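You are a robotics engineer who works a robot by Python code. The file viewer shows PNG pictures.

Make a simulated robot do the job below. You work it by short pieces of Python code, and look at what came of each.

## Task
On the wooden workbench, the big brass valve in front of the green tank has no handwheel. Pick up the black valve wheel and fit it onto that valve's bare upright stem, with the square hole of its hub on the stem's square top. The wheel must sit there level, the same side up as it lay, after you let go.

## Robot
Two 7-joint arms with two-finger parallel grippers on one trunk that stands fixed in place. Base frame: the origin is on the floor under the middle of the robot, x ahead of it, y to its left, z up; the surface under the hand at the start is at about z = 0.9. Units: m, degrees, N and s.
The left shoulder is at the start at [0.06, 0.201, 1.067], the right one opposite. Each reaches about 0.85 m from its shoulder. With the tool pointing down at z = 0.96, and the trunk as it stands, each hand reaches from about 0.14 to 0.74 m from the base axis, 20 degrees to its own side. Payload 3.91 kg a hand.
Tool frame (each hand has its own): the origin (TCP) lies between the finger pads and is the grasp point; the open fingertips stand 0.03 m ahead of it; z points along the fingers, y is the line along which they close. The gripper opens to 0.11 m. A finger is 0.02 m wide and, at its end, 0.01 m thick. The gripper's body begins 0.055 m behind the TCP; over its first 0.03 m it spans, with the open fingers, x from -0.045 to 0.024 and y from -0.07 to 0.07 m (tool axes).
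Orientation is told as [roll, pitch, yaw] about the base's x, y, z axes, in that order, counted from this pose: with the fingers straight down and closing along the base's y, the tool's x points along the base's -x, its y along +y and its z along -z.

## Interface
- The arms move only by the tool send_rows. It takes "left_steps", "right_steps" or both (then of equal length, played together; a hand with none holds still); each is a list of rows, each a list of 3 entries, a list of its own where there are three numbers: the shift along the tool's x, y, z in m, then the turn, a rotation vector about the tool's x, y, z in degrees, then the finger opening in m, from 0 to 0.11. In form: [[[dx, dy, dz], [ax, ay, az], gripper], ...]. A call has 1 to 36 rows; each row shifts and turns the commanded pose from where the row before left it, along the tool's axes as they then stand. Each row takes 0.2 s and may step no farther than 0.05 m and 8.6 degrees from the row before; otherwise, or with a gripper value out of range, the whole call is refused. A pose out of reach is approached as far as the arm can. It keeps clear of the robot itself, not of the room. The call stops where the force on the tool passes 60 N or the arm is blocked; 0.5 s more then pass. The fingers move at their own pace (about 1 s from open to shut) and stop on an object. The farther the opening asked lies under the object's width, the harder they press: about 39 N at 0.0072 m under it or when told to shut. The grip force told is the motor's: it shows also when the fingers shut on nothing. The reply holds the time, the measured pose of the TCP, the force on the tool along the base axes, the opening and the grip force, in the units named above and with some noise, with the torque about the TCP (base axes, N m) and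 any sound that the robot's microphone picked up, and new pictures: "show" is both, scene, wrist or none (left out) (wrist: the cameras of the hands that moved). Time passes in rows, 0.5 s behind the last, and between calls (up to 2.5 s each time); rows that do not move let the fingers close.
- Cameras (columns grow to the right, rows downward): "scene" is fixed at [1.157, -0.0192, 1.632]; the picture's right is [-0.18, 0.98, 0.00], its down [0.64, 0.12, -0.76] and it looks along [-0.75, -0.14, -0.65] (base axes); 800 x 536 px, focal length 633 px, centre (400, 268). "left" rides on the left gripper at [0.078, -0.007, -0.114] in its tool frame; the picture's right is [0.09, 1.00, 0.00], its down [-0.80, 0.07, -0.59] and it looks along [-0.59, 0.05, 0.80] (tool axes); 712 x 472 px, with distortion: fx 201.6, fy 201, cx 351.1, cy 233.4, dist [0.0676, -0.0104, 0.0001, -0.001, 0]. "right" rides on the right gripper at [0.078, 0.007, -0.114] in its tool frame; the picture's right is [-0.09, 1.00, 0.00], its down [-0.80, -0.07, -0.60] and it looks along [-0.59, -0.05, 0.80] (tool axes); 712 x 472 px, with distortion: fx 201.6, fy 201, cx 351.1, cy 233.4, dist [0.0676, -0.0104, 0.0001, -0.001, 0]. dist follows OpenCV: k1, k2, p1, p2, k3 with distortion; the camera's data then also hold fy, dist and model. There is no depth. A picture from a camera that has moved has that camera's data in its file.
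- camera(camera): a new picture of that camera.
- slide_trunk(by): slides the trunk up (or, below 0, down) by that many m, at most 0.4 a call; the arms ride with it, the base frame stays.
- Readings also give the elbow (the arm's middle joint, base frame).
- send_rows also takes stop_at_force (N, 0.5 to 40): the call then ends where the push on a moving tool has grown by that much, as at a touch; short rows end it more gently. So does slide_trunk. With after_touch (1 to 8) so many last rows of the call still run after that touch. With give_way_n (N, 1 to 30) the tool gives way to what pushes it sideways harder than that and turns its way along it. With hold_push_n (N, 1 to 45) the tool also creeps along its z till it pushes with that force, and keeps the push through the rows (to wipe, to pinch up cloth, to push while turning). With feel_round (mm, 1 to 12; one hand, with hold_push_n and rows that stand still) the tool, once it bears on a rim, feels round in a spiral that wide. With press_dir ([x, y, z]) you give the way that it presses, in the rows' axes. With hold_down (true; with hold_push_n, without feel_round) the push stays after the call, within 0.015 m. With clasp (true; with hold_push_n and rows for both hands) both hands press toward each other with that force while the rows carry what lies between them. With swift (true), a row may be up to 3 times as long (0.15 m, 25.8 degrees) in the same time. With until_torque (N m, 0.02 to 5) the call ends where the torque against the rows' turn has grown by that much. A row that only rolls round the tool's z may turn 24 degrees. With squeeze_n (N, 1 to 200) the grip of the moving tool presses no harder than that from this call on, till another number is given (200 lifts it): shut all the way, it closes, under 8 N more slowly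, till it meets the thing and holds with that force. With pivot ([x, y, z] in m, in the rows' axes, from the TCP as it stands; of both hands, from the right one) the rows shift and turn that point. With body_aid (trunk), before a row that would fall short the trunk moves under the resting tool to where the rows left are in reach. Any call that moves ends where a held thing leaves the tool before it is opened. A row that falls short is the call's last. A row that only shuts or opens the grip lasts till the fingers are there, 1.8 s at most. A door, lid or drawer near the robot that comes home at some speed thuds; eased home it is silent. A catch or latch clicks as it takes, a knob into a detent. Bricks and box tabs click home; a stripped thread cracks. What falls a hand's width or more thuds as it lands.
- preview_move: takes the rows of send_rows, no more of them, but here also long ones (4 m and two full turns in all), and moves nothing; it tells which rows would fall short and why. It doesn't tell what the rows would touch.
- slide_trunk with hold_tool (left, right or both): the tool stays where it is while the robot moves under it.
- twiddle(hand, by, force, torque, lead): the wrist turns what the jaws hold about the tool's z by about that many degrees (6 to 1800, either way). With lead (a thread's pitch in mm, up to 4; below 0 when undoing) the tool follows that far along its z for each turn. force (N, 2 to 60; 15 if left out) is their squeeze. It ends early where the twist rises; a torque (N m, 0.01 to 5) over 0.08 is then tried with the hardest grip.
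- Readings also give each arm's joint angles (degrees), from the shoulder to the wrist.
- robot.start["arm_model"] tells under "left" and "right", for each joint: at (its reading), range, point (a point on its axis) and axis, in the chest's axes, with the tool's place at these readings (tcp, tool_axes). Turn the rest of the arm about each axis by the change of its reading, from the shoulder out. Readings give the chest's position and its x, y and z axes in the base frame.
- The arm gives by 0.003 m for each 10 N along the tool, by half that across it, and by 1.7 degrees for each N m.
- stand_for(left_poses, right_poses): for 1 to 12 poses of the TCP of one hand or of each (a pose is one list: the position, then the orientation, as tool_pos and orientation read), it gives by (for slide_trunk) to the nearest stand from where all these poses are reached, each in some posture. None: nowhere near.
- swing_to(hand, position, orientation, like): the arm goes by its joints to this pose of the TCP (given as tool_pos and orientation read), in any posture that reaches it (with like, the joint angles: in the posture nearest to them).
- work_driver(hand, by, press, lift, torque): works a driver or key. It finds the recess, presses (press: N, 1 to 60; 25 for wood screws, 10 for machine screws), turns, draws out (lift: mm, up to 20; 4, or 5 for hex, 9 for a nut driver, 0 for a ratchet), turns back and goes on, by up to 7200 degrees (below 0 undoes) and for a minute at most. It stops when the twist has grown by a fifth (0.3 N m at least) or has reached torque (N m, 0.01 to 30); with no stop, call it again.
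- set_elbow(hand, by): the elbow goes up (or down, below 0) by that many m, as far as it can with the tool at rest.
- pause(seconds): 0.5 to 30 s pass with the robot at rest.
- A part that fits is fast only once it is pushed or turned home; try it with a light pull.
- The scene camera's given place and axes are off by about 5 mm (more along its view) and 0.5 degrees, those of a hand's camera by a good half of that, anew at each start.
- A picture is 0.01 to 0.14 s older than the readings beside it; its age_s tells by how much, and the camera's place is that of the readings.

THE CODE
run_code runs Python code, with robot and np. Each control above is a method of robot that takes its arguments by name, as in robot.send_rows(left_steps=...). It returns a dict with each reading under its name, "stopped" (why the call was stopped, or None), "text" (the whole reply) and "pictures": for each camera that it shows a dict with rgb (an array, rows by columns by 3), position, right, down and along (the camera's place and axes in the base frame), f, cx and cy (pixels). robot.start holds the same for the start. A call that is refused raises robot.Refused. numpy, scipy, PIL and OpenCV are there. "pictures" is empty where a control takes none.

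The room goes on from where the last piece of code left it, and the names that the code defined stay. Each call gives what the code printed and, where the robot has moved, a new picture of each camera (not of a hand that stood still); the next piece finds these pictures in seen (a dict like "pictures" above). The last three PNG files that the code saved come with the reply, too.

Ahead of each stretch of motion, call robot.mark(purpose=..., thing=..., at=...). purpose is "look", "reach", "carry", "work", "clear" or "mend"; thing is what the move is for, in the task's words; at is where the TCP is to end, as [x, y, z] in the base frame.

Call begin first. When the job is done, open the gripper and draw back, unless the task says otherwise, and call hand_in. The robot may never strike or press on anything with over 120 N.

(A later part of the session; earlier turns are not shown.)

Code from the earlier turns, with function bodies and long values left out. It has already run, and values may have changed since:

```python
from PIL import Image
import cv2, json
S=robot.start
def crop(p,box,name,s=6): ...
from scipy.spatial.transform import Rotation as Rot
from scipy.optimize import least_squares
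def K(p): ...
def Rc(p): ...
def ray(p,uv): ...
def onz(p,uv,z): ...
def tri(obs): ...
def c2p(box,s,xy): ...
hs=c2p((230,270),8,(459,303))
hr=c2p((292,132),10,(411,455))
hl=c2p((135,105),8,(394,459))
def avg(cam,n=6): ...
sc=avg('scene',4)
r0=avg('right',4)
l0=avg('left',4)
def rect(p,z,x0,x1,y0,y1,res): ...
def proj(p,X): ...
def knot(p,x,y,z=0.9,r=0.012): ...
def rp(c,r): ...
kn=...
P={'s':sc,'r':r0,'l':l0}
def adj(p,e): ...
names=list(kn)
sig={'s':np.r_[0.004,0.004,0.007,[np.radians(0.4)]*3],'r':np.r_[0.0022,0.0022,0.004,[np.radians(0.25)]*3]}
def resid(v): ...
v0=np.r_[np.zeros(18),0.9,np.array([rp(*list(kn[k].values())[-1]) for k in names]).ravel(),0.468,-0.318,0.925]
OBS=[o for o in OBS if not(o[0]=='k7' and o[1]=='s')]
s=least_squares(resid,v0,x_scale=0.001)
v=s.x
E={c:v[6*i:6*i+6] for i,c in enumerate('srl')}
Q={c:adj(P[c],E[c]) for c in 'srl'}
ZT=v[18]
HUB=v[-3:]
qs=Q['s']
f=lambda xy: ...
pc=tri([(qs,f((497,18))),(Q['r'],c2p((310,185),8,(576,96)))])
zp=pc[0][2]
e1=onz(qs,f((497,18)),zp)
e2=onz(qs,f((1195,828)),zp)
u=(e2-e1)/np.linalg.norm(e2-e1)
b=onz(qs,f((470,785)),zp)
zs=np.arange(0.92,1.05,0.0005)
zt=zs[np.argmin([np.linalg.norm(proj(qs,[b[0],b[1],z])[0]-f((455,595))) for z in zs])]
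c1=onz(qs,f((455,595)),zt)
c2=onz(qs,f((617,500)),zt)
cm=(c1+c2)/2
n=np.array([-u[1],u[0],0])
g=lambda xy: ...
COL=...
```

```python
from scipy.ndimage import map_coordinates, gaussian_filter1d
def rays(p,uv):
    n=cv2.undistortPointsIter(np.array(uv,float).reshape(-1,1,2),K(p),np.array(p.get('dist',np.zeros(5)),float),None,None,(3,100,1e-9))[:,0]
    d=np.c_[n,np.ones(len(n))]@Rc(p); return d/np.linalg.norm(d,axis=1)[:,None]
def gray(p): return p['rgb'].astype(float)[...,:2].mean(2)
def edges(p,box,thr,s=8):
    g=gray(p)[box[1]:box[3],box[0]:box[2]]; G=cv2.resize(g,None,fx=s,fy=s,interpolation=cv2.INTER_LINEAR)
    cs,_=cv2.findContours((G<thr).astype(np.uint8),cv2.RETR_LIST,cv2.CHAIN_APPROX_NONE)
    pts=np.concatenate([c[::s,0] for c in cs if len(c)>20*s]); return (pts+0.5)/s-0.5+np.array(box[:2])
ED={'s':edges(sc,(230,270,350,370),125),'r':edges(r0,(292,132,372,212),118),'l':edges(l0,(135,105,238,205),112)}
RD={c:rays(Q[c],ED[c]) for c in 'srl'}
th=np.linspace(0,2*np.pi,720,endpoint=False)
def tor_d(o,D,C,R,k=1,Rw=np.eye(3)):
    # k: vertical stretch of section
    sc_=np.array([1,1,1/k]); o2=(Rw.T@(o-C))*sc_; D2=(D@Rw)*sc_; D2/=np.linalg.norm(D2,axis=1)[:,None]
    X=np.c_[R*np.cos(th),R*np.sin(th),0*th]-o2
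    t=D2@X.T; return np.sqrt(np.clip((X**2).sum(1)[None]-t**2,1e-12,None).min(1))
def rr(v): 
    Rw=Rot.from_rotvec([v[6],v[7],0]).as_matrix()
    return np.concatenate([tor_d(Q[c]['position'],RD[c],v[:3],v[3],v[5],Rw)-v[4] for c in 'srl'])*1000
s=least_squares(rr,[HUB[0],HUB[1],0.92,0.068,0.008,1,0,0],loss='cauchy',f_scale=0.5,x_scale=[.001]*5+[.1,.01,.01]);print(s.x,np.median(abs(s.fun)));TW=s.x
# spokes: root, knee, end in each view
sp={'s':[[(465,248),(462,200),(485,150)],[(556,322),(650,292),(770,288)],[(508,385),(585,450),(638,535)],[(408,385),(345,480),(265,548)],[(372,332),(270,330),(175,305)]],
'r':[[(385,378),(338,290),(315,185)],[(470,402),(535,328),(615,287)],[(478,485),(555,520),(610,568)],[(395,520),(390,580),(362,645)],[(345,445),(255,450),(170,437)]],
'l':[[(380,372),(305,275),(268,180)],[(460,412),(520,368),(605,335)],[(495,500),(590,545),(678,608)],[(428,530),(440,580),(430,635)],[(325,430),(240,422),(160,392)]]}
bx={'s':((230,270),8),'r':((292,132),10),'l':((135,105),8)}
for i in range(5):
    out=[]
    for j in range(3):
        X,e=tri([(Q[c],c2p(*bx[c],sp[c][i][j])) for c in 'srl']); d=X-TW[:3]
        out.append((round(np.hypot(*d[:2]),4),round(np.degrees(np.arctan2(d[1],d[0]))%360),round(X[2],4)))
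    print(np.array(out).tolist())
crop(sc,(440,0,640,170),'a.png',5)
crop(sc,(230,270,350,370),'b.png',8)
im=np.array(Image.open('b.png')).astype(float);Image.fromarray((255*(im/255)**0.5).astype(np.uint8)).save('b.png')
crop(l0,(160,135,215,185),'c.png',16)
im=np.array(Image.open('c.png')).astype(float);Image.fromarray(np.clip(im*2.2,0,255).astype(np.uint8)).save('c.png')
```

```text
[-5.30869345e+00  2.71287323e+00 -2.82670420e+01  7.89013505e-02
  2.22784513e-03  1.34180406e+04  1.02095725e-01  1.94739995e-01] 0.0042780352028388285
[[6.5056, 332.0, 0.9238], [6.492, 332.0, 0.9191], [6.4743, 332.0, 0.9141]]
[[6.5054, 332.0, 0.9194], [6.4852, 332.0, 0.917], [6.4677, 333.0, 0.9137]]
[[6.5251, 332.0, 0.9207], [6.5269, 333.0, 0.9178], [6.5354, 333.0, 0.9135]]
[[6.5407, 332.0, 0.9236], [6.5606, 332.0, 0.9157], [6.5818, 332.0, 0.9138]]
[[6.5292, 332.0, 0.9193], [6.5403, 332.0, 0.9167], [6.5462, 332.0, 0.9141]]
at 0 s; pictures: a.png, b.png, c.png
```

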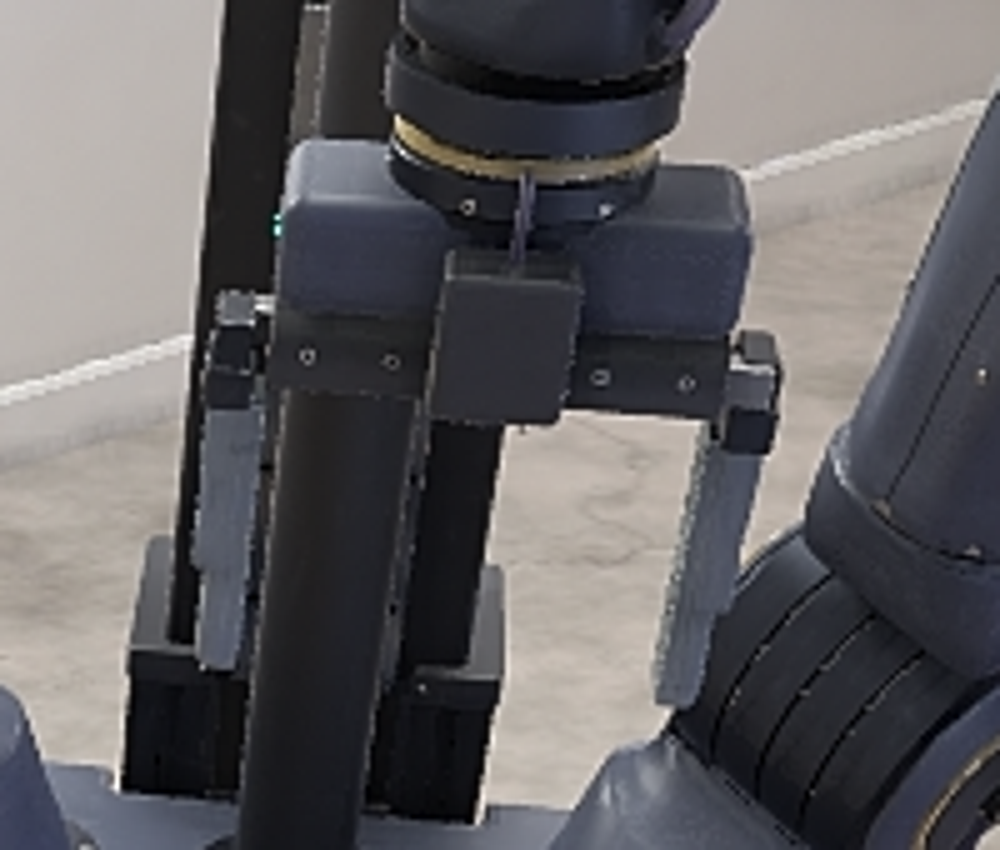

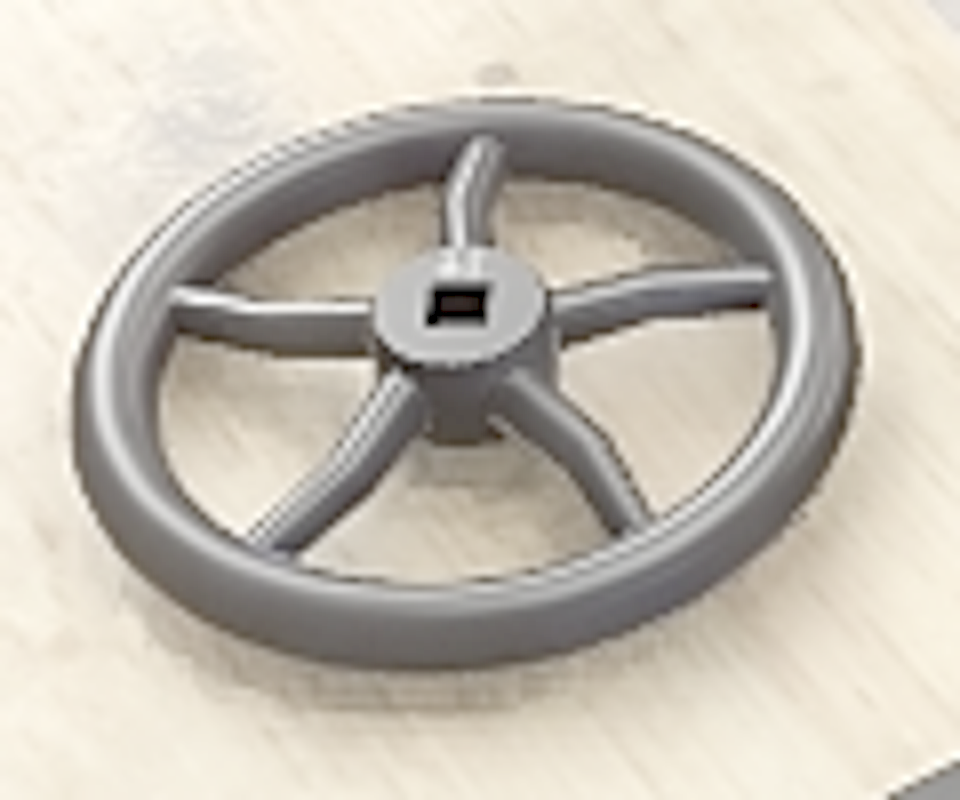

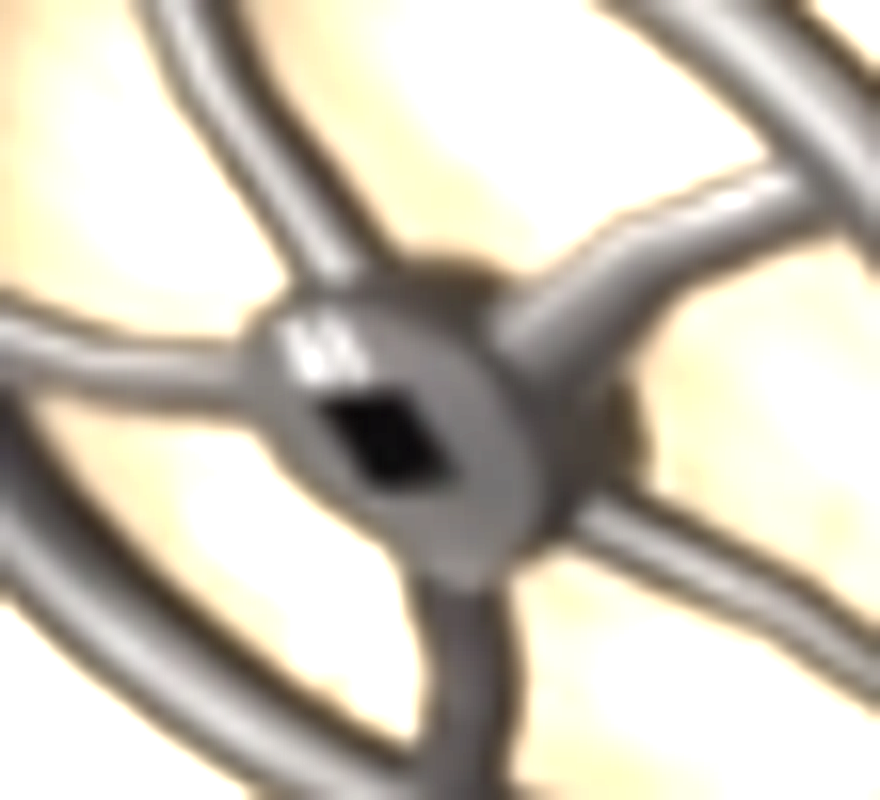

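```python
def tor_res(o,D,C,R,r,k=1,Rw=np.eye(3)):
    sc_=np.array([1,1,1/k]); o2=(Rw.T@(o-C))*sc_; D2=(D@Rw)*sc_; D2/=np.linalg.norm(D2,axis=1)[:,None]
    X=np.c_[R*np.cos(th),R*np.sin(th),0*th]-o2
    t=D2@X.T; d2=(X**2).sum(1)[None]-t**2; i=d2.argmin(1); ar=np.arange(len(i))
    a,b_,c_=d2[ar,i-1],d2[ar,i],d2[ar,(i+1)%len(th)]; dm=np.sqrt(np.clip(b_-(a-c_)**2/(8*(a-2*b_+c_)+1e-18),1e-12,None))
    nv=D2*t[ar,i][:,None]-X[i]; nv/=np.linalg.norm(nv,axis=1)[:,None]
    return (dm-r)/np.linalg.norm(nv*sc_,axis=1)
def rr(v): return np.concatenate([tor_res(Q[c]['position'],RD[c],v[:3],v[3],v[4],v[5]) for c in 'srl'])*1000
s=least_squares(rr,[HUB[0],HUB[1],0.913,0.069,0.008,1.1],loss='cauchy',f_scale=0.5,x_scale=[.001]*5+[.1]);print(s.x,np.median(abs(s.fun)));TW=s.x
for i in range(5):
    out=[]
    for j in range(3):
        X,e=tri([(Q[c],c2p(*bx[c],sp[c][i][j])) for c in 'srl']); d=X-TW[:3]
        out.append((round(np.hypot(*d[:2]),4),round(np.degrees(np.arctan2(d[1],d[0]))%360),round(X[2],4)))
    print(np.array(out).tolist())
def overlay(p,box,s,curves,name,gamma=0.7):
    im=Image.fromarray(p['rgb']).crop(box); im=np.array(im.resize((im.width*s,im.height*s),Image.BICUBIC)); im=(255*(im/255.)**gamma).astype(np.uint8)
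    for i,X in enumerate(curves):
        uv=(proj(p,X)-np.array(box[:2])+0.5)*s-0.5
        cv2.polylines(im,[np.round(uv*16).astype(np.int32)],False,[(255,0,0),(0,255,0),(0,160,255),(255,0,255)][i%4],1,cv2.LINE_AA,4)
    Image.fromarray(im).save(name)
def circ(C,r,Rw=np.eye(3)): t=np.linspace(0,2*np.pi,90); return np.array(C)+np.c_[r*np.cos(t),r*np.sin(t),0*t]@Rw.T
def sq(C,a,yaw,Rw=np.eye(3)): t=np.radians(yaw+45+90*np.arange(5)); return np.array(C)+(a/2**.5*np.c_[np.cos(t),np.sin(t),0*t])@Rw.T
cv=[circ(HUB,0.017),sq(HUB,0.0125,13),circ([HUB[0],HUB[1],ZT],0.017),circ(TW[:3],TW[3]+TW[4])]
overlay(Q['s'],(230,270,350,370),8,cv,'a.png');overlay(Q['l'],(135,105,245,205),8,cv,'b.png')
Image.fromarray(rect(Q['r'],0.919,HUB[0]-.09,HUB[0]+.09,HUB[1]-.09,HUB[1]+.09,0.0002)).save('c.png')
```

```text
[ 0.46807266 -0.31546165  0.90847335  0.06963869  0.00891539  1.09640478] 2.3342194469374156
[[0.0209, 189.0, 0.9238], [0.0426, 197.0, 0.9191], [0.0637, 193.0, 0.9141]]
[[0.019, 126.0, 0.9194], [0.0409, 128.0, 0.917], [0.0634, 122.0, 0.9137]]
[[0.0177, 54.0, 0.9207], [0.0396, 56.0, 0.9178], [0.0614, 50.0, 0.9135]]
[[0.0186, 344.0, 0.9236], [0.0387, 342.0, 0.9157], [0.0597, 338.0, 0.9138]]
[[0.0193, 263.0, 0.9193], [0.0416, 268.0, 0.9167], [0.0627, 264.0, 0.9141]]
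at 0 s; pictures: a.png, b.png, c.png
```

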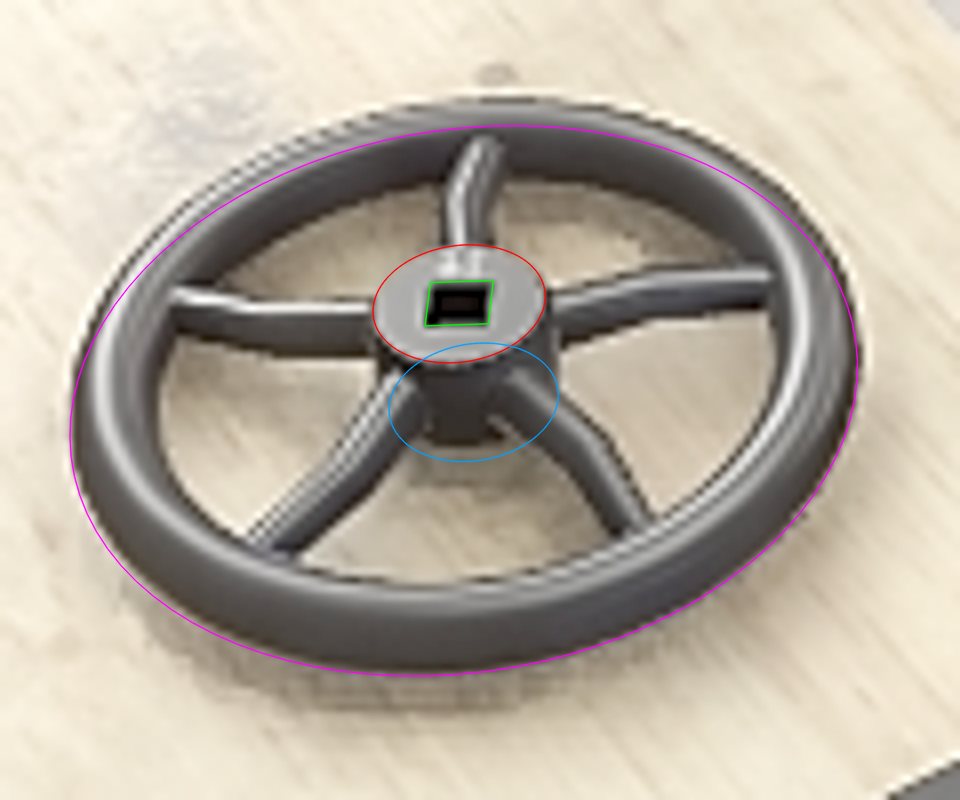

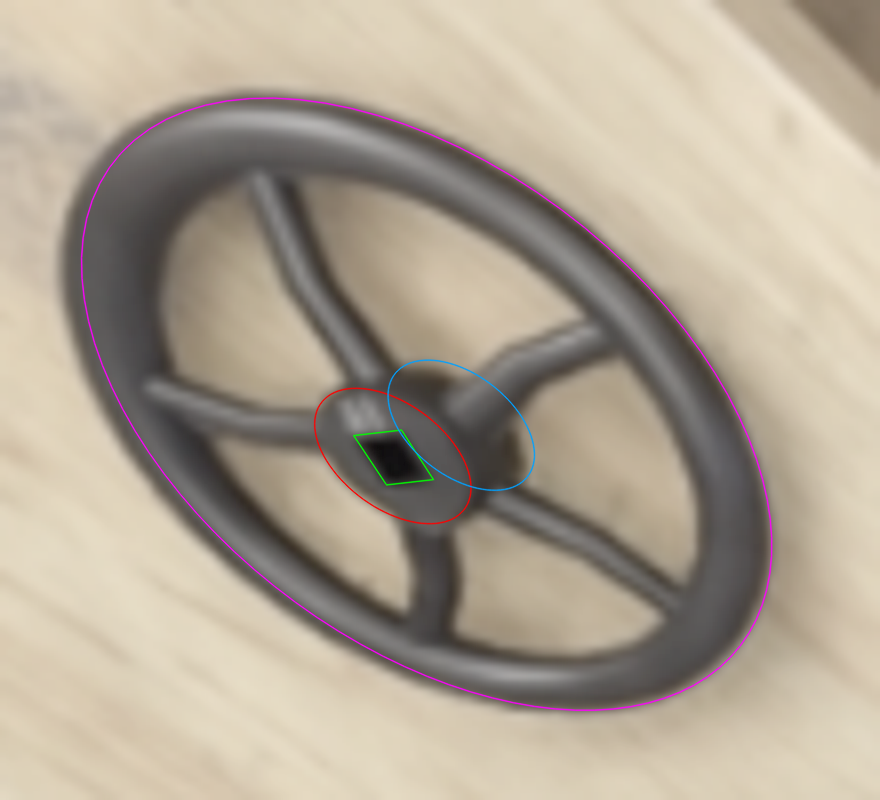

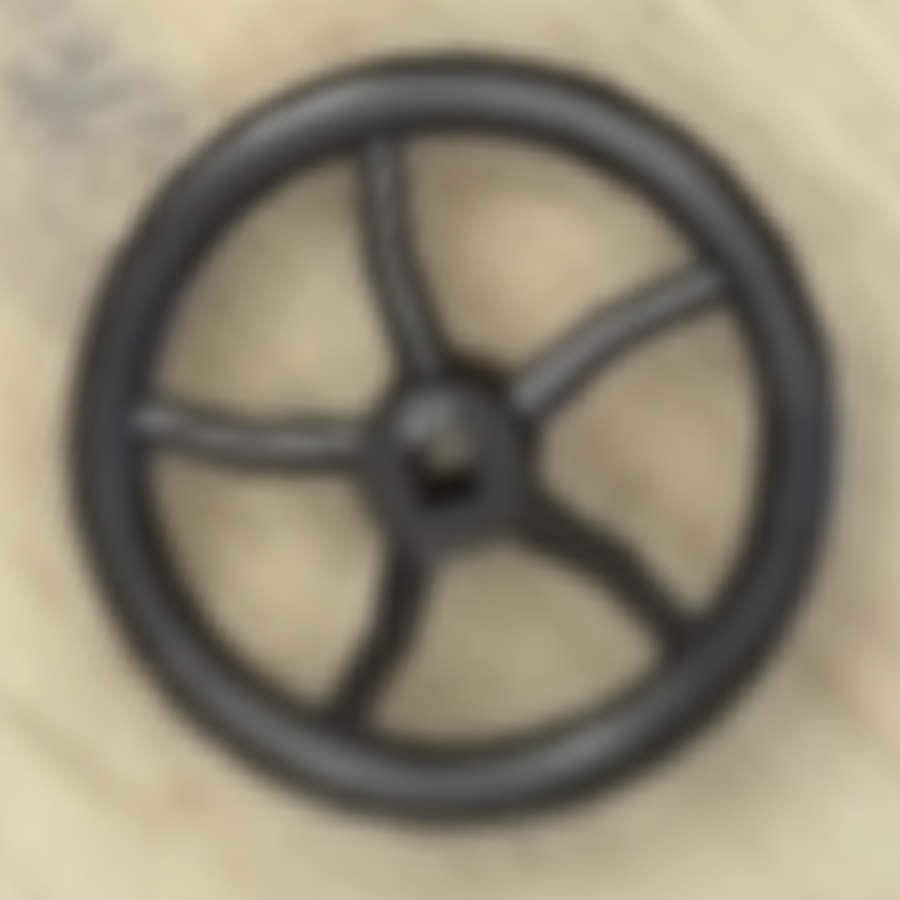

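```python
def sil(o,C,R,r,k=1,Rw=np.eye(3),n=120):
    # silhouette points of oval torus, with outward normals
    o2=Rw.T@(o-C); out=[]
    ph=np.linspace(0,2*np.pi,n,endpoint=False); er=np.c_[np.cos(ph),np.sin(ph),0*ph]
    a=er@o2-R; b=o2[2]/k; m=np.hypot(a,b); al=np.arctan2(b,a); de=np.arccos(np.clip(r/m,-1,1))
    X=[];N=[]
    for sg in (-1,1):
        t=al+sg*de; X.append(er*(R+r*np.cos(t))[:,None]+np.outer(k*r*np.sin(t),[0,0,1])); N.append(er*np.cos(t)[:,None]+np.outer(np.sin(t)/k,[0,0,1]))
    X=np.concatenate(X)@Rw.T+C;N=np.concatenate(N)@Rw.T; return X,N/np.linalg.norm(N,axis=1)[:,None]
def snap(p,X,N,w=3,sign=1,minc=12):
    g=gray(p);uv=proj(p,X);n=proj(p,X+N*1e-4)-uv;n/=np.linalg.norm(n,axis=1)[:,None]
    t=np.arange(-w-1.5,w+1.51,0.1);pp=uv[:,None]+t[None,:,None]*n[:,None]
    pr=map_coordinates(g,[pp[...,1],pp[...,0]],order=1);d=sign*gaussian_filter1d(pr,6,axis=1,order=1)*10
    d[:,abs(t)>w]=-1;i=d.argmax(1);ok=(d.max(1)>minc)&(abs(t[i])<w-0.15)
    return uv+t[i][:,None]*n,ok,n
TW=np.array([HUB[0],HUB[1],0.912,0.069,0.008,1.1])
for it in range(3):
    RD={}
    for c in 'srl':
        X,N=sil(Q[c]['position'],TW[:3],*TW[3:]);uv,ok,_=snap(Q[c],X,N);RD[c]=rays(Q[c],uv[ok])
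    s=least_squares(rr,TW,loss='cauchy',f_scale=0.4,x_scale=[.001]*5+[.1]);TW=s.x;print(TW.round(4),np.median(abs(s.fun)),len(s.fun))
```

```text
[ 0.4668 -0.3154  0.9112  0.0701  0.0086  1.0571] 0.19750558867792145 681
[ 0.4668 -0.3154  0.9112  0.0701  0.0086  1.0597] 0.21304021513289034 677
[ 0.4668 -0.3154  0.9112  0.0701  0.0086  1.0588] 0.2022187470453428 676
at 0 s; pictures: none, as the robot has not moved
```

```python
R0=np.diag([-1.,1,-1])
def Rt(o): return Rot.from_euler('xyz',o,degrees=True).as_matrix()@R0
def ori(R): return Rot.from_matrix(R@R0).as_euler('xyz',degrees=True)
def pose(r,h='right'): return np.array(r[h+'_tool_pos']),Rt(r[h+'_orientation'])
def fingers(p,R,w):
    return [p+np.array([[0.01,s*w/2,-0.03],[0.01,s*w/2,0.03],[-0.01,s*w/2,0.03],[-0.01,s*w/2,-0.03]])@R.T for s in (-1,1)]
p0,Rr0=pose(S)
overlay(Q['r'],(200,170,520,290),4,fingers(p0,Rr0,0.11),'a.png')
def stem(C,yaw,a=0.0115,h1=0.029,h2=0.035,a2=0.0075):
    C=np.array(C);b=sq(C,a,yaw);t=sq(C+[0,0,h1],a,yaw)
    return [circ(C,0.0148),b,t,sq(C+[0,0,h2],a2,yaw)]+[np.array([b[i],t[i]]) for i in range(4)]
overlay(Q['s'],(385,424,428,474),20,stem(COL,41),'b.png',1.3)
crop(sc,(385,424,428,474),'c.png',20)
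for tilt in (40,45,50):
  for hd in (20,28,35):
    R=Rt([0,-tilt,hd]);ps=[]
    for zc in (1.080,1.13):
        c=np.r_[COL[:2],zc]+0.07*R[:,1]; ps.append([*(c-R@[0.01,0,0.03]),0,-tilt,hd])
    print(tilt,hd,robot.stand_for(right_poses=[list(map(float,q)) for q in ps])['text'])
```

```text
40 20 by: None
40 28 by: None
40 35 by: None
45 20 by: None
45 28 by: None
45 35 by: None
50 20 by: 0.0
50 28 by: 0.0
50 35 by: 0.0
at 0 s; pictures: scene, a.png, b.png, c.png
```

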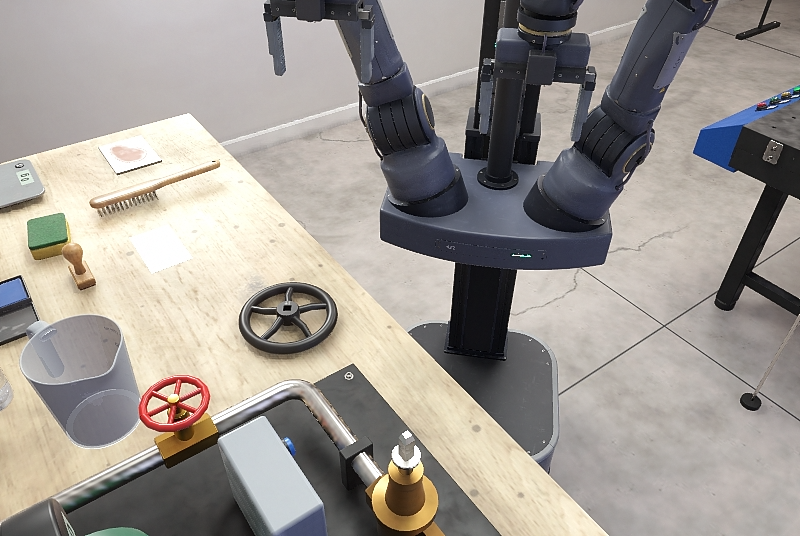

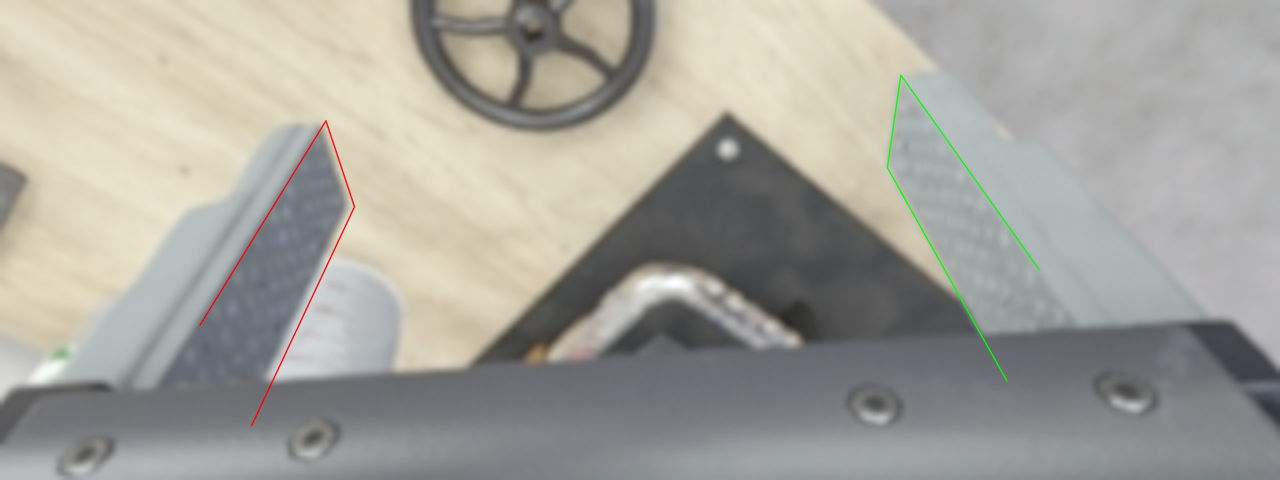

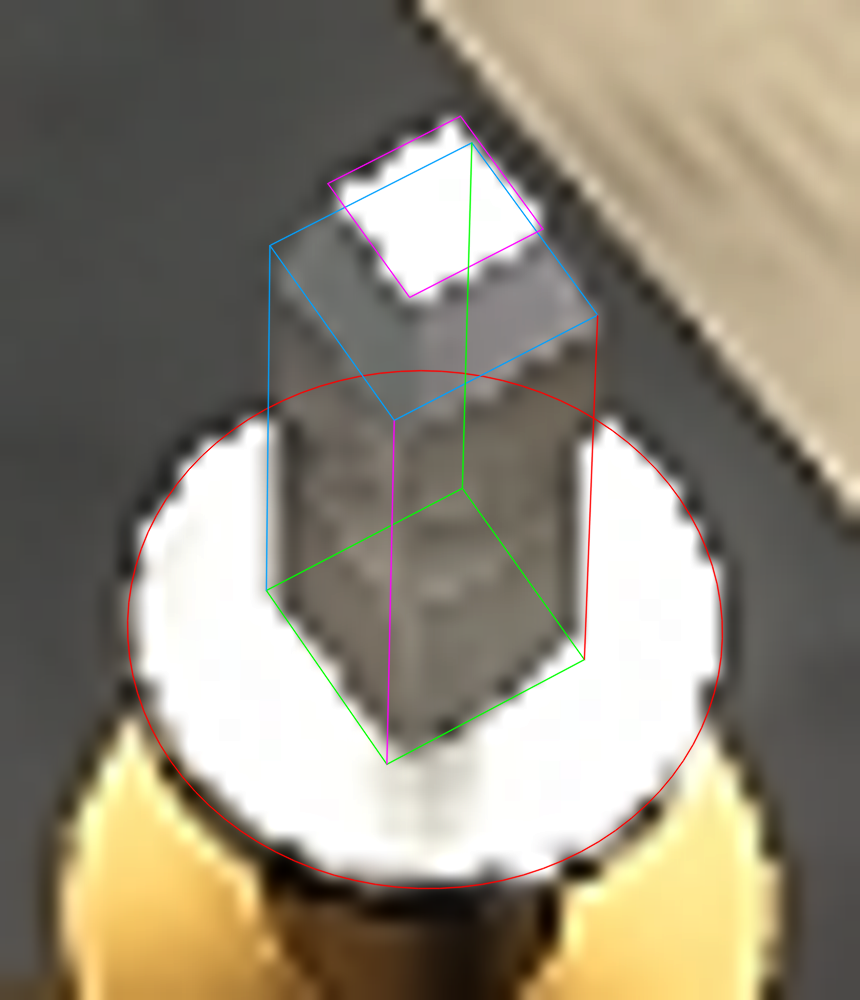

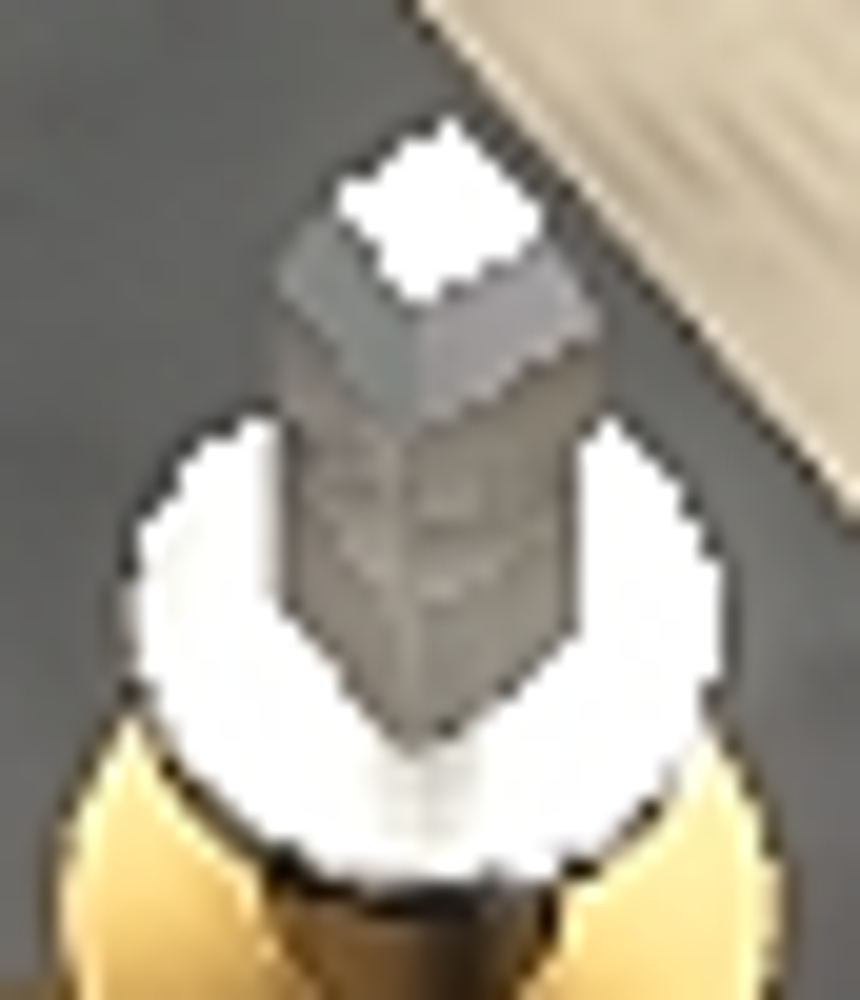

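```python
CN=np.array([0.01,0,0.03])  # lowest fingertip corner in tool frame
def rows_from(p,R,poses):
    out=[]
    for q,Rq,w in poses:
        out.append([(R.T@(q-p)).tolist(),Rot.from_matrix(R.T@Rq).as_rotvec(degrees=True).tolist(),float(w)]);p,R=q,Rq
    return out
def gp(C,zc,tilt,hd):
    R=Rt([0,-tilt,hd]);return np.r_[C[:2],zc]+0.07*R[:,1]-R@CN,R
for tilt in (45,48,50,52):
    ps=[(*gp(TW,0.96,tilt,-1),.045),(*gp(TW,0.903,tilt,-1),.045),(*gp(TW,1.0,tilt,-1),.018),(*gp(COL,1.135,tilt,32),.018),(*gp(COL,1.078,tilt,32),.018)]
    print(tilt,robot.preview_move(right_steps=rows_from(p0,Rr0,ps))['text'])
AM=S['arm_model']['right']
def fk(q,ch=np.array(S['chest position'])):
    R=np.eye(3);t=np.zeros(3);pts=[]
    for a,pt,d in zip(AM['axis'],AM['point'],np.radians(np.array(q)-AM['at'])):
        a=np.array(a)/np.linalg.norm(a);pt=np.array(pt);pts.append(R@pt+t+ch);Rj=Rot.from_rotvec(a*d).as_matrix();t=t+R@(pt-Rj@pt);R=R@Rj
    return R@AM['tcp']+t+ch,R@np.array(AM['tool_axes']).T,np.array(pts)
def ik(p,R,q0):
    def f(q):
        a,b,_=fk(q);return np.r_[(a-p)*1000,Rot.from_matrix(b@R.T).as_rotvec()*300,(q-q0)*0.01]
    rg=np.array(AM['range']);s=least_squares(f,q0,bounds=(rg[:,0],rg[:,1]));return s.x,np.linalg.norm(s.fun[:6])
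q=np.array(AM['at'])
for z,C,h in ((0.96,TW,-1),(0.903,TW,-1),(1.135,COL,32),(1.078,COL,32)):
    q,e=ik(*gp(C,z,50,h),q);print(q.round(),round(e,2),fk(q)[2][[3,5]].round(3).tolist())
```

```text
45 every row is in reach
48 every row is in reach
50 every row is in reach
52 every row is in reach
[-18.  14. -26. 136.  13. -21. -26.] 0.01 [[0.136, -0.29, 1.383], [0.294, -0.242, 1.119]]
[ -7.  26. -19. 137.   1. -35. -15.] 0.0 [[0.207, -0.288, 1.358], [0.294, -0.242, 1.062]]
[-19.  53.  -6.  42.   3.  44. -24.] 0.01 [[0.315, -0.188, 1.288], [0.615, -0.103, 1.294]]
[-17.  54.  -4.  50.   4.  34. -26.] 0.0 [[0.32, -0.195, 1.282], [0.615, -0.103, 1.237]]
at 0 s; pictures: scene
```

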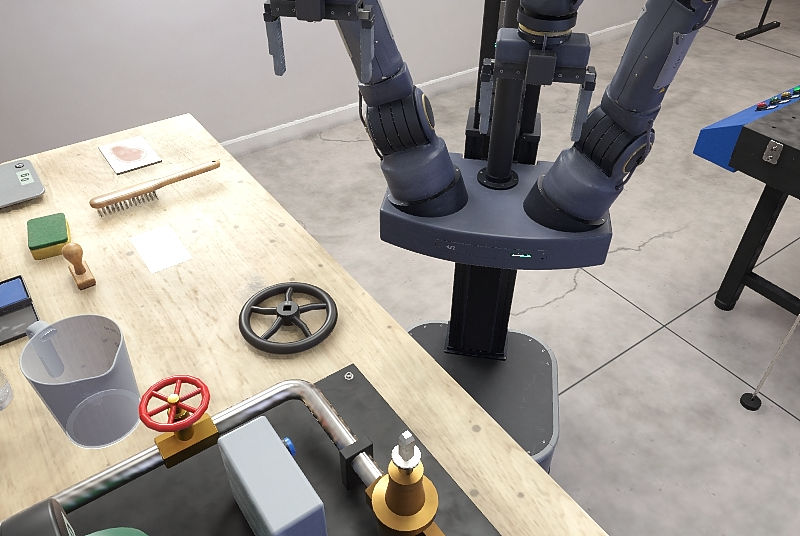

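```python
from scipy.spatial.transform import Slerp
TILT=48;HD=-1
cmd=[p0.copy(),Rr0.copy(),0.11]
def ease(n): t=np.arange(1,n+1)/n; return t*t*(3-2*t)
def play(poses,**kw):
    r=robot.send_rows(right_steps=rows_from(cmd[0],cmd[1],poses),**kw)
    cmd[:]=[poses[-1][0].copy(),poses[-1][1].copy(),poses[-1][2]]
    print(r['text']);print('cmd',cmd[0].round(4),ori(cmd[1]).round(2));return r
def line(p,R,w,n,smooth=True):
    sl=Slerp([0,1],Rot.from_matrix([cmd[1],R]));ts=ease(n) if smooth else np.arange(1,n+1)/n
    return [(cmd[0]+(p-cmd[0])*t,sl(min(t,1)).as_matrix(),cmd[2]+(w-cmd[2])*t) for t in ts]
pg,Rg=gp(TW,0.942,TILT,HD)
ps=line(pg,Rg,0.04,14)
pv=robot.preview_move(right_steps=rows_from(cmd[0],cmd[1],ps))['text'];print(pv)
if 'every row' in pv:
    robot.mark(purpose='reach',thing='black valve wheel',at=gp(TW,0.9035,TILT,HD)[0].tolist())
    r1=play(ps)
```

```text
every row is in reach
time_s: 4.2
left_tool_pos: [0.3766, 0.026, 1.2547]
left_orientation: [0.0, 0.1, -0.1]
left_contact_force: [0.6, 0.6, 0.2]
left_torque: [0.0, -0.03, 0.01]
left_grip_width: 0.1102
left_gripper_force: 0.0
left_joint angles: [-41.7, 21.2, 2.7, 69.9, -15.6, 102.8, 42.8]
left_elbow: [0.1501, 0.235, 1.3894]
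right_tool_pos: [0.4493, -0.2473, 0.9686]
right_orientation: [0.1, -48.0, -0.8]
right_contact_force: [0.0, -0.1, 0.5]
right_torque: [0.01, 0.01, 0.02]
right_grip_width: 0.041
right_gripper_force: 0.1
right_joint angles: [19.4, 15.4, 14.2, 136.5, -151.9, 25.5, 132.9]
right_elbow: [0.1459, -0.3421, 1.3591]
right joints allow a turn about the tool's z of: [140.0, -320.0]
trunk travel left (down, up): [-0.511, 0.079]
chest position: [0.0014, 0.0003, 1.0655]
chest axes: [[1.0, 0.0, -0.0013], [0.0, 1.0, 0.0006], [0.0013, -0.0006, 1.0]]
cmd [ 0.4524 -0.2452  0.9695] [  0. -48.  -1.]
at 4 s; pictures: scene, right
```

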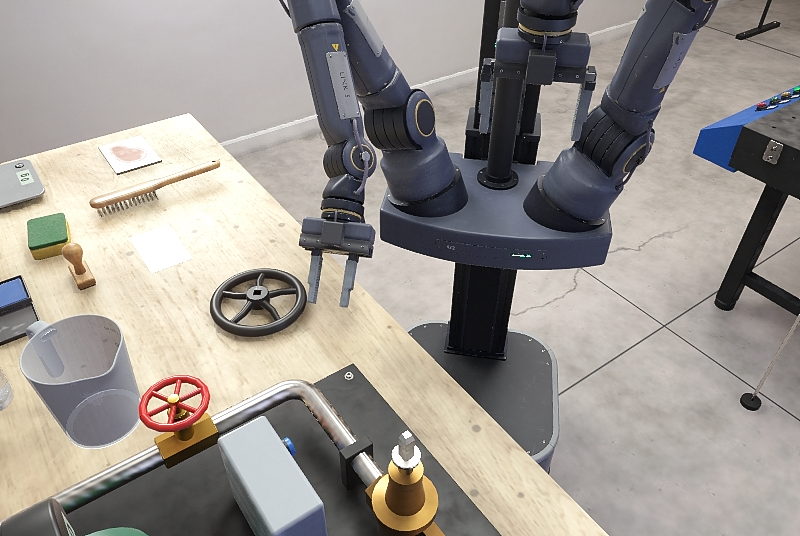

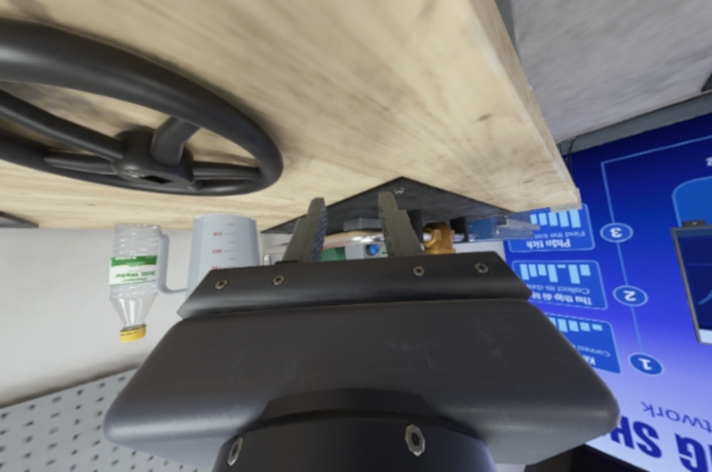

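```python
print(r1.keys(), r1['stopped'])
s1=adj(avg('scene',4),E['s']); h1=adj(avg('right',4),E['r'])
print(h1['position'],h1['along'])
d=np.abs(s1['rgb'].astype(int)-sc['rgb']).max(2);Image.fromarray(np.clip(d*3,0,255).astype(np.uint8)).save('a.png')
crop(s1,(200,240,370,350),'b.png',7)
crop(r1['pictures'].get('scene',seen['scene']),(200,240,370,350),'c.png',7)
print(onz(s1,(256.5,292.5),0.9296))
```

```text
dict_keys(['stopped', 'text', 'time_s', 'left_tool_pos', 'left_orientation', 'left_contact_force', 'left_torque', 'left_grip_width', 'left_gripper_force', 'left_joint angles', 'left_elbow', 'right_tool_pos', 'right_orientation', 'right_contact_force', 'right_torque', 'right_grip_width', 'right_gripper_force', 'right_joint angles', 'right_elbow', "right joints allow a turn about the tool's z of", 'trunk travel left (down, up)', 'chest position', 'chest axes', 'pictures']) None
[ 0.31347759 -0.23977648  0.98657643] [ 0.99325575 -0.0648405  -0.09611825]
[ 0.44131586 -0.37484644  0.9296    ]
at 4 s; pictures: a.png, b.png, c.png
```

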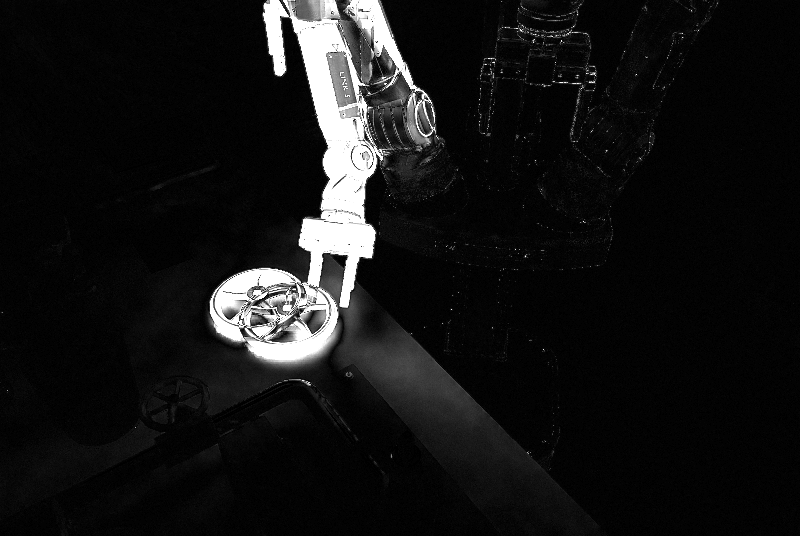

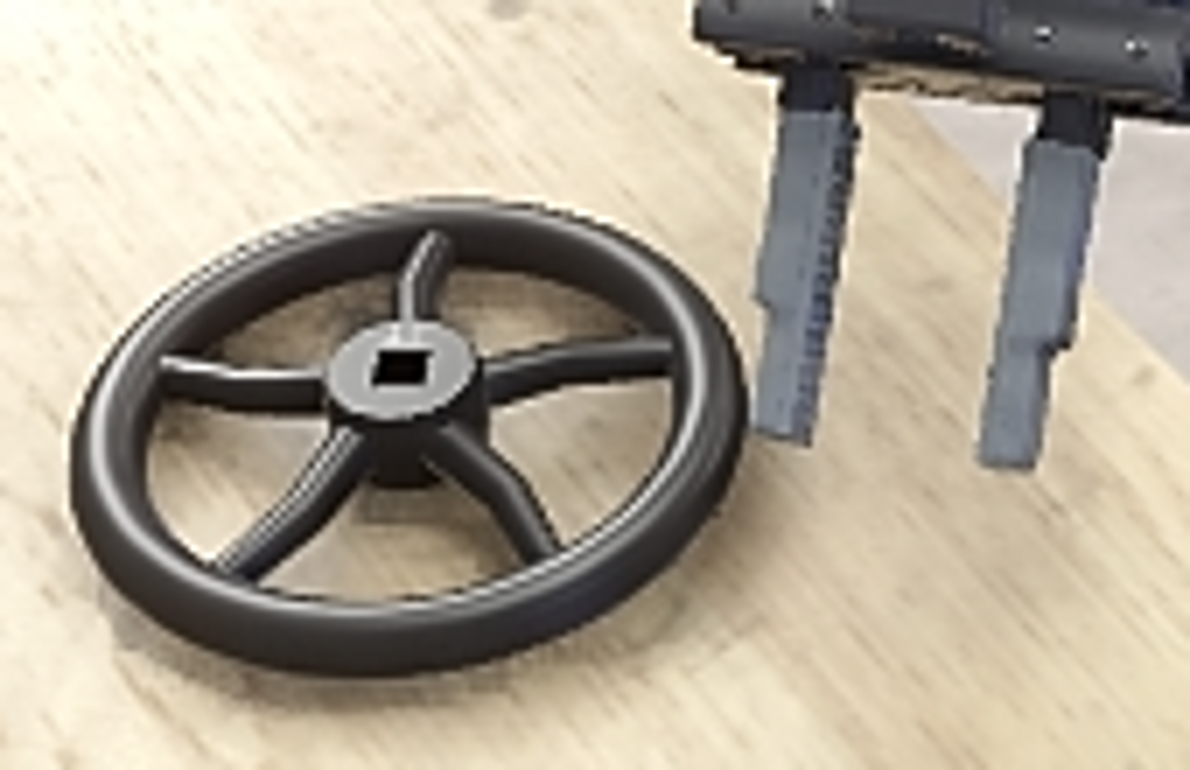

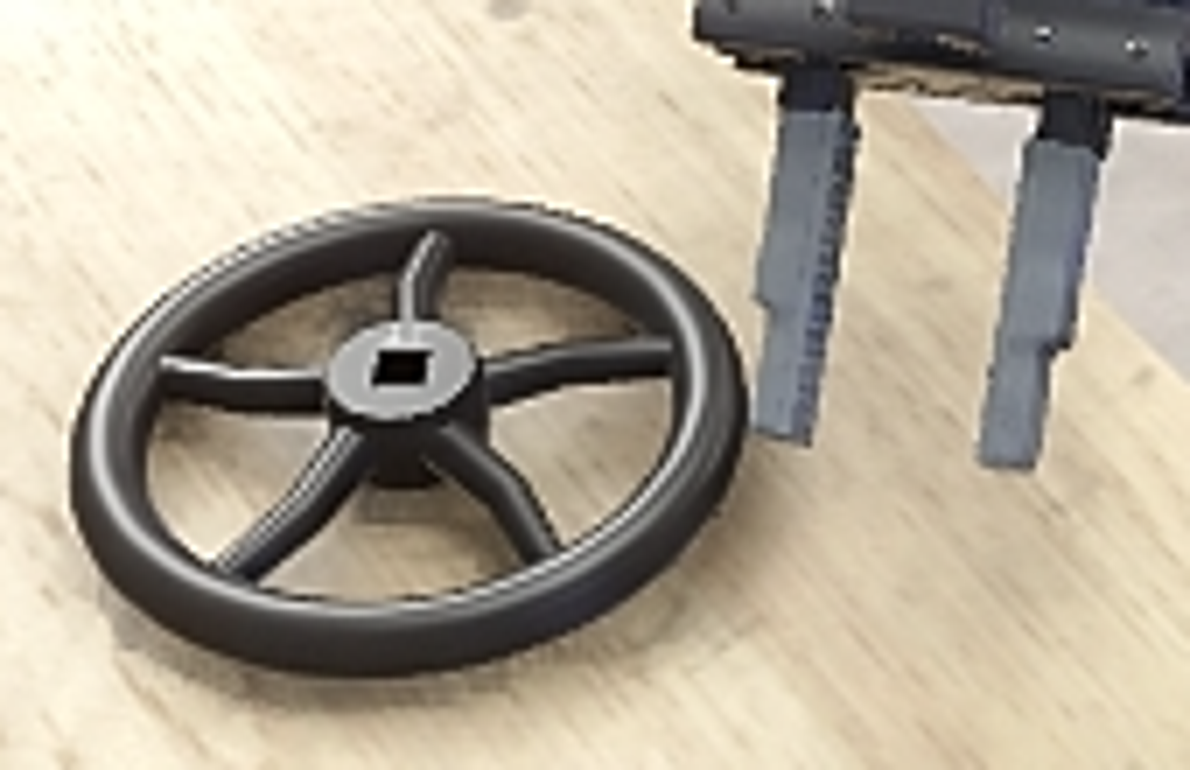

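```python
# hand camera mount from start data
Rm=Rc(S['pictures']['right'])@Rr0; tm=Rr0.T@(S['pictures']['right']['position']-p0); print(tm,Rm.round(3))
def tcp_of(p):
    R=Rc(p).T@Rm; return p['position']-R@tm,R
h1raw=avg('right',3);pp,RR=tcp_of(h1raw);print('tcp now',pp,ori(RR))
print([robot.camera(camera='right')['pictures']['right']['position'] for i in range(3)])
def fit_rim(cams,C,tilt=False,its=4,w=3,mask=None):
    v=np.r_[C,0,0]
    for it in range(its):
        Rw=Rot.from_rotvec([v[3],v[4],0]).as_matrix();D=[]
        for p in cams:
            X,N=sil(p['position'],v[:3],*TW[3:],Rw);uv=proj(p,X);H,W=p['rgb'].shape[:2]
            m=(uv[:,0]>6)&(uv[:,0]<W-6)&(uv[:,1]>6)&(uv[:,1]<H-6)&((X-p['position'])@p['along']>0.3*np.linalg.norm(X-p['position'],axis=1))
            uv,ok,_=snap(p,X[m],N[m],w);D.append(rays(p,uv[ok]))
        def f(v):
            Rw=Rot.from_rotvec([v[3],v[4],0]).as_matrix()
            return np.r_[np.concatenate([tor_res(p['position'],d,v[:3],*TW[3:],Rw) for p,d in zip(cams,D)])*1000]
        if tilt: s=least_squares(f,v,loss='cauchy',f_scale=0.4,x_scale=[.001]*3+[.01]*2);v=s.x
        else: s=least_squares(lambda u:f(np.r_[u,0,0]),v[:3],loss='cauchy',f_scale=0.4,x_scale=.001);v[:3]=s.x
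    print('rim',v[:3].round(4),np.degrees(v[3:]).round(2),'res',np.median(abs(s.fun)).round(2),[len(d) for d in D]);return v
H1=onz(s1,c2p((200,240),7,(401,369)),0.9296);print(H1)
C=np.r_[H1[:2],0.9112]
fit_rim([s1],C);fit_rim([h1],C,w=5);W1=fit_rim([s1,h1],C)
def wheel(C,yaw,Rw=np.eye(3)):
    C=np.array(C);up=Rw[:,2];return [circ(C+up*0.0184,0.017,Rw),sq(C+up*0.0184,0.0125,yaw,Rw),circ(C-up*0.0052,0.017,Rw)]
overlay(h1,(90,105,220,205),8,wheel(W1[:3],15),'a.png',0.5)
crop(h1,(90,105,220,205),'b.png',8)
q1=np.array(r1['right_joint angles'])
for hd in (-10,0,8):
    q=q1
    for z in (0.94,0.903,1.0,1.1):
        q,e=ik(*gp(W1,z,48,hd),q);print(hd,z,q.round(),round(e,2),fk(q)[2][[3,5]].round(3).tolist())
```

```text
[ 0.0795992   0.00599907 -0.11405095] [[-0.087  0.996  0.002]
 [-0.801 -0.069 -0.594]
 [-0.592 -0.053  0.804]]
tcp now [ 0.44945896 -0.24718901  0.96927969] [  0.33851075 -48.10928323  -1.0228102 ]
[array([ 0.3115, -0.2394,  0.9862]), array([ 0.3115, -0.2394,  0.9862]), array([ 0.3115, -0.2394,  0.9862])]
[ 0.4405703  -0.37462273  0.9296    ]
rim [ 0.4421 -0.3739  0.9129] [0. 0.] res 0.31 [225]
rim [ 0.4428 -0.3758  0.9089] [0. 0.] res 0.18 [128]
rim [ 0.4395 -0.3751  0.9101] [0. 0.] res 0.37 [224, 108]
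-10 0.94 [  25.   13.   11.  137. -154.   25.  136.] 0.0 [[0.127, -0.343, 1.365], [0.286, -0.277, 1.105]]
-10 0.903 [  29.   21.   13.  137. -162.   33.  142.] 0.0 [[0.166, -0.364, 1.342], [0.286, -0.277, 1.068]]
-10 1.0 [  24.    1.   15.  133. -120.   15.  105.] 0.01 [[0.067, -0.319, 1.382], [0.286, -0.277, 1.165]]
-10 1.1 [ -0. -10.  -1. 123. -53.  25.  41.] 0.01 [[-0.002, -0.315, 1.378], [0.286, -0.277, 1.265]]
0 0.94 [  64.   14.   47.  137. -164.   18.  130.] 0.01 [[0.094, -0.381, 1.35], [0.272, -0.305, 1.105]]
0 0.903 [  65.   25.   46.  138. -164.   27.  123.] 0.0 [[0.118, -0.426, 1.311], [0.272, -0.305, 1.068]]
0 1.0 [  -3.   -2.  -19.  134. -164.    3.  138.] 0.16 [[0.049, -0.317, 1.383], [0.272, -0.305, 1.165]]
0 1.1 [  48.  -17.   32.  123. -164.  -20.  146.] 0.01 [[-0.006, -0.244, 1.395], [0.272, -0.305, 1.265]]
8 0.94 [  88.   19.   67.  136. -164.   11.  117.] 0.01 [[0.064, -0.412, 1.33], [0.263, -0.329, 1.105]]
8 0.903 [  82.   28.   59.  137. -164.   19.  110.] 0.0 [[0.083, -0.452, 1.291], [0.263, -0.329, 1.068]]
8 1.0 [ 129.    9.  111.  133. -164.   -2.  126.] 1.04 [[0.028, -0.352, 1.366], [0.264, -0.329, 1.164]]
8 1.1 [ 129.    9.  113.  120. -164.  -17.  128.] 65.49 [[0.027, -0.352, 1.366], [0.303, -0.358, 1.219]]
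at 4 s; pictures: a.png, b.png
```

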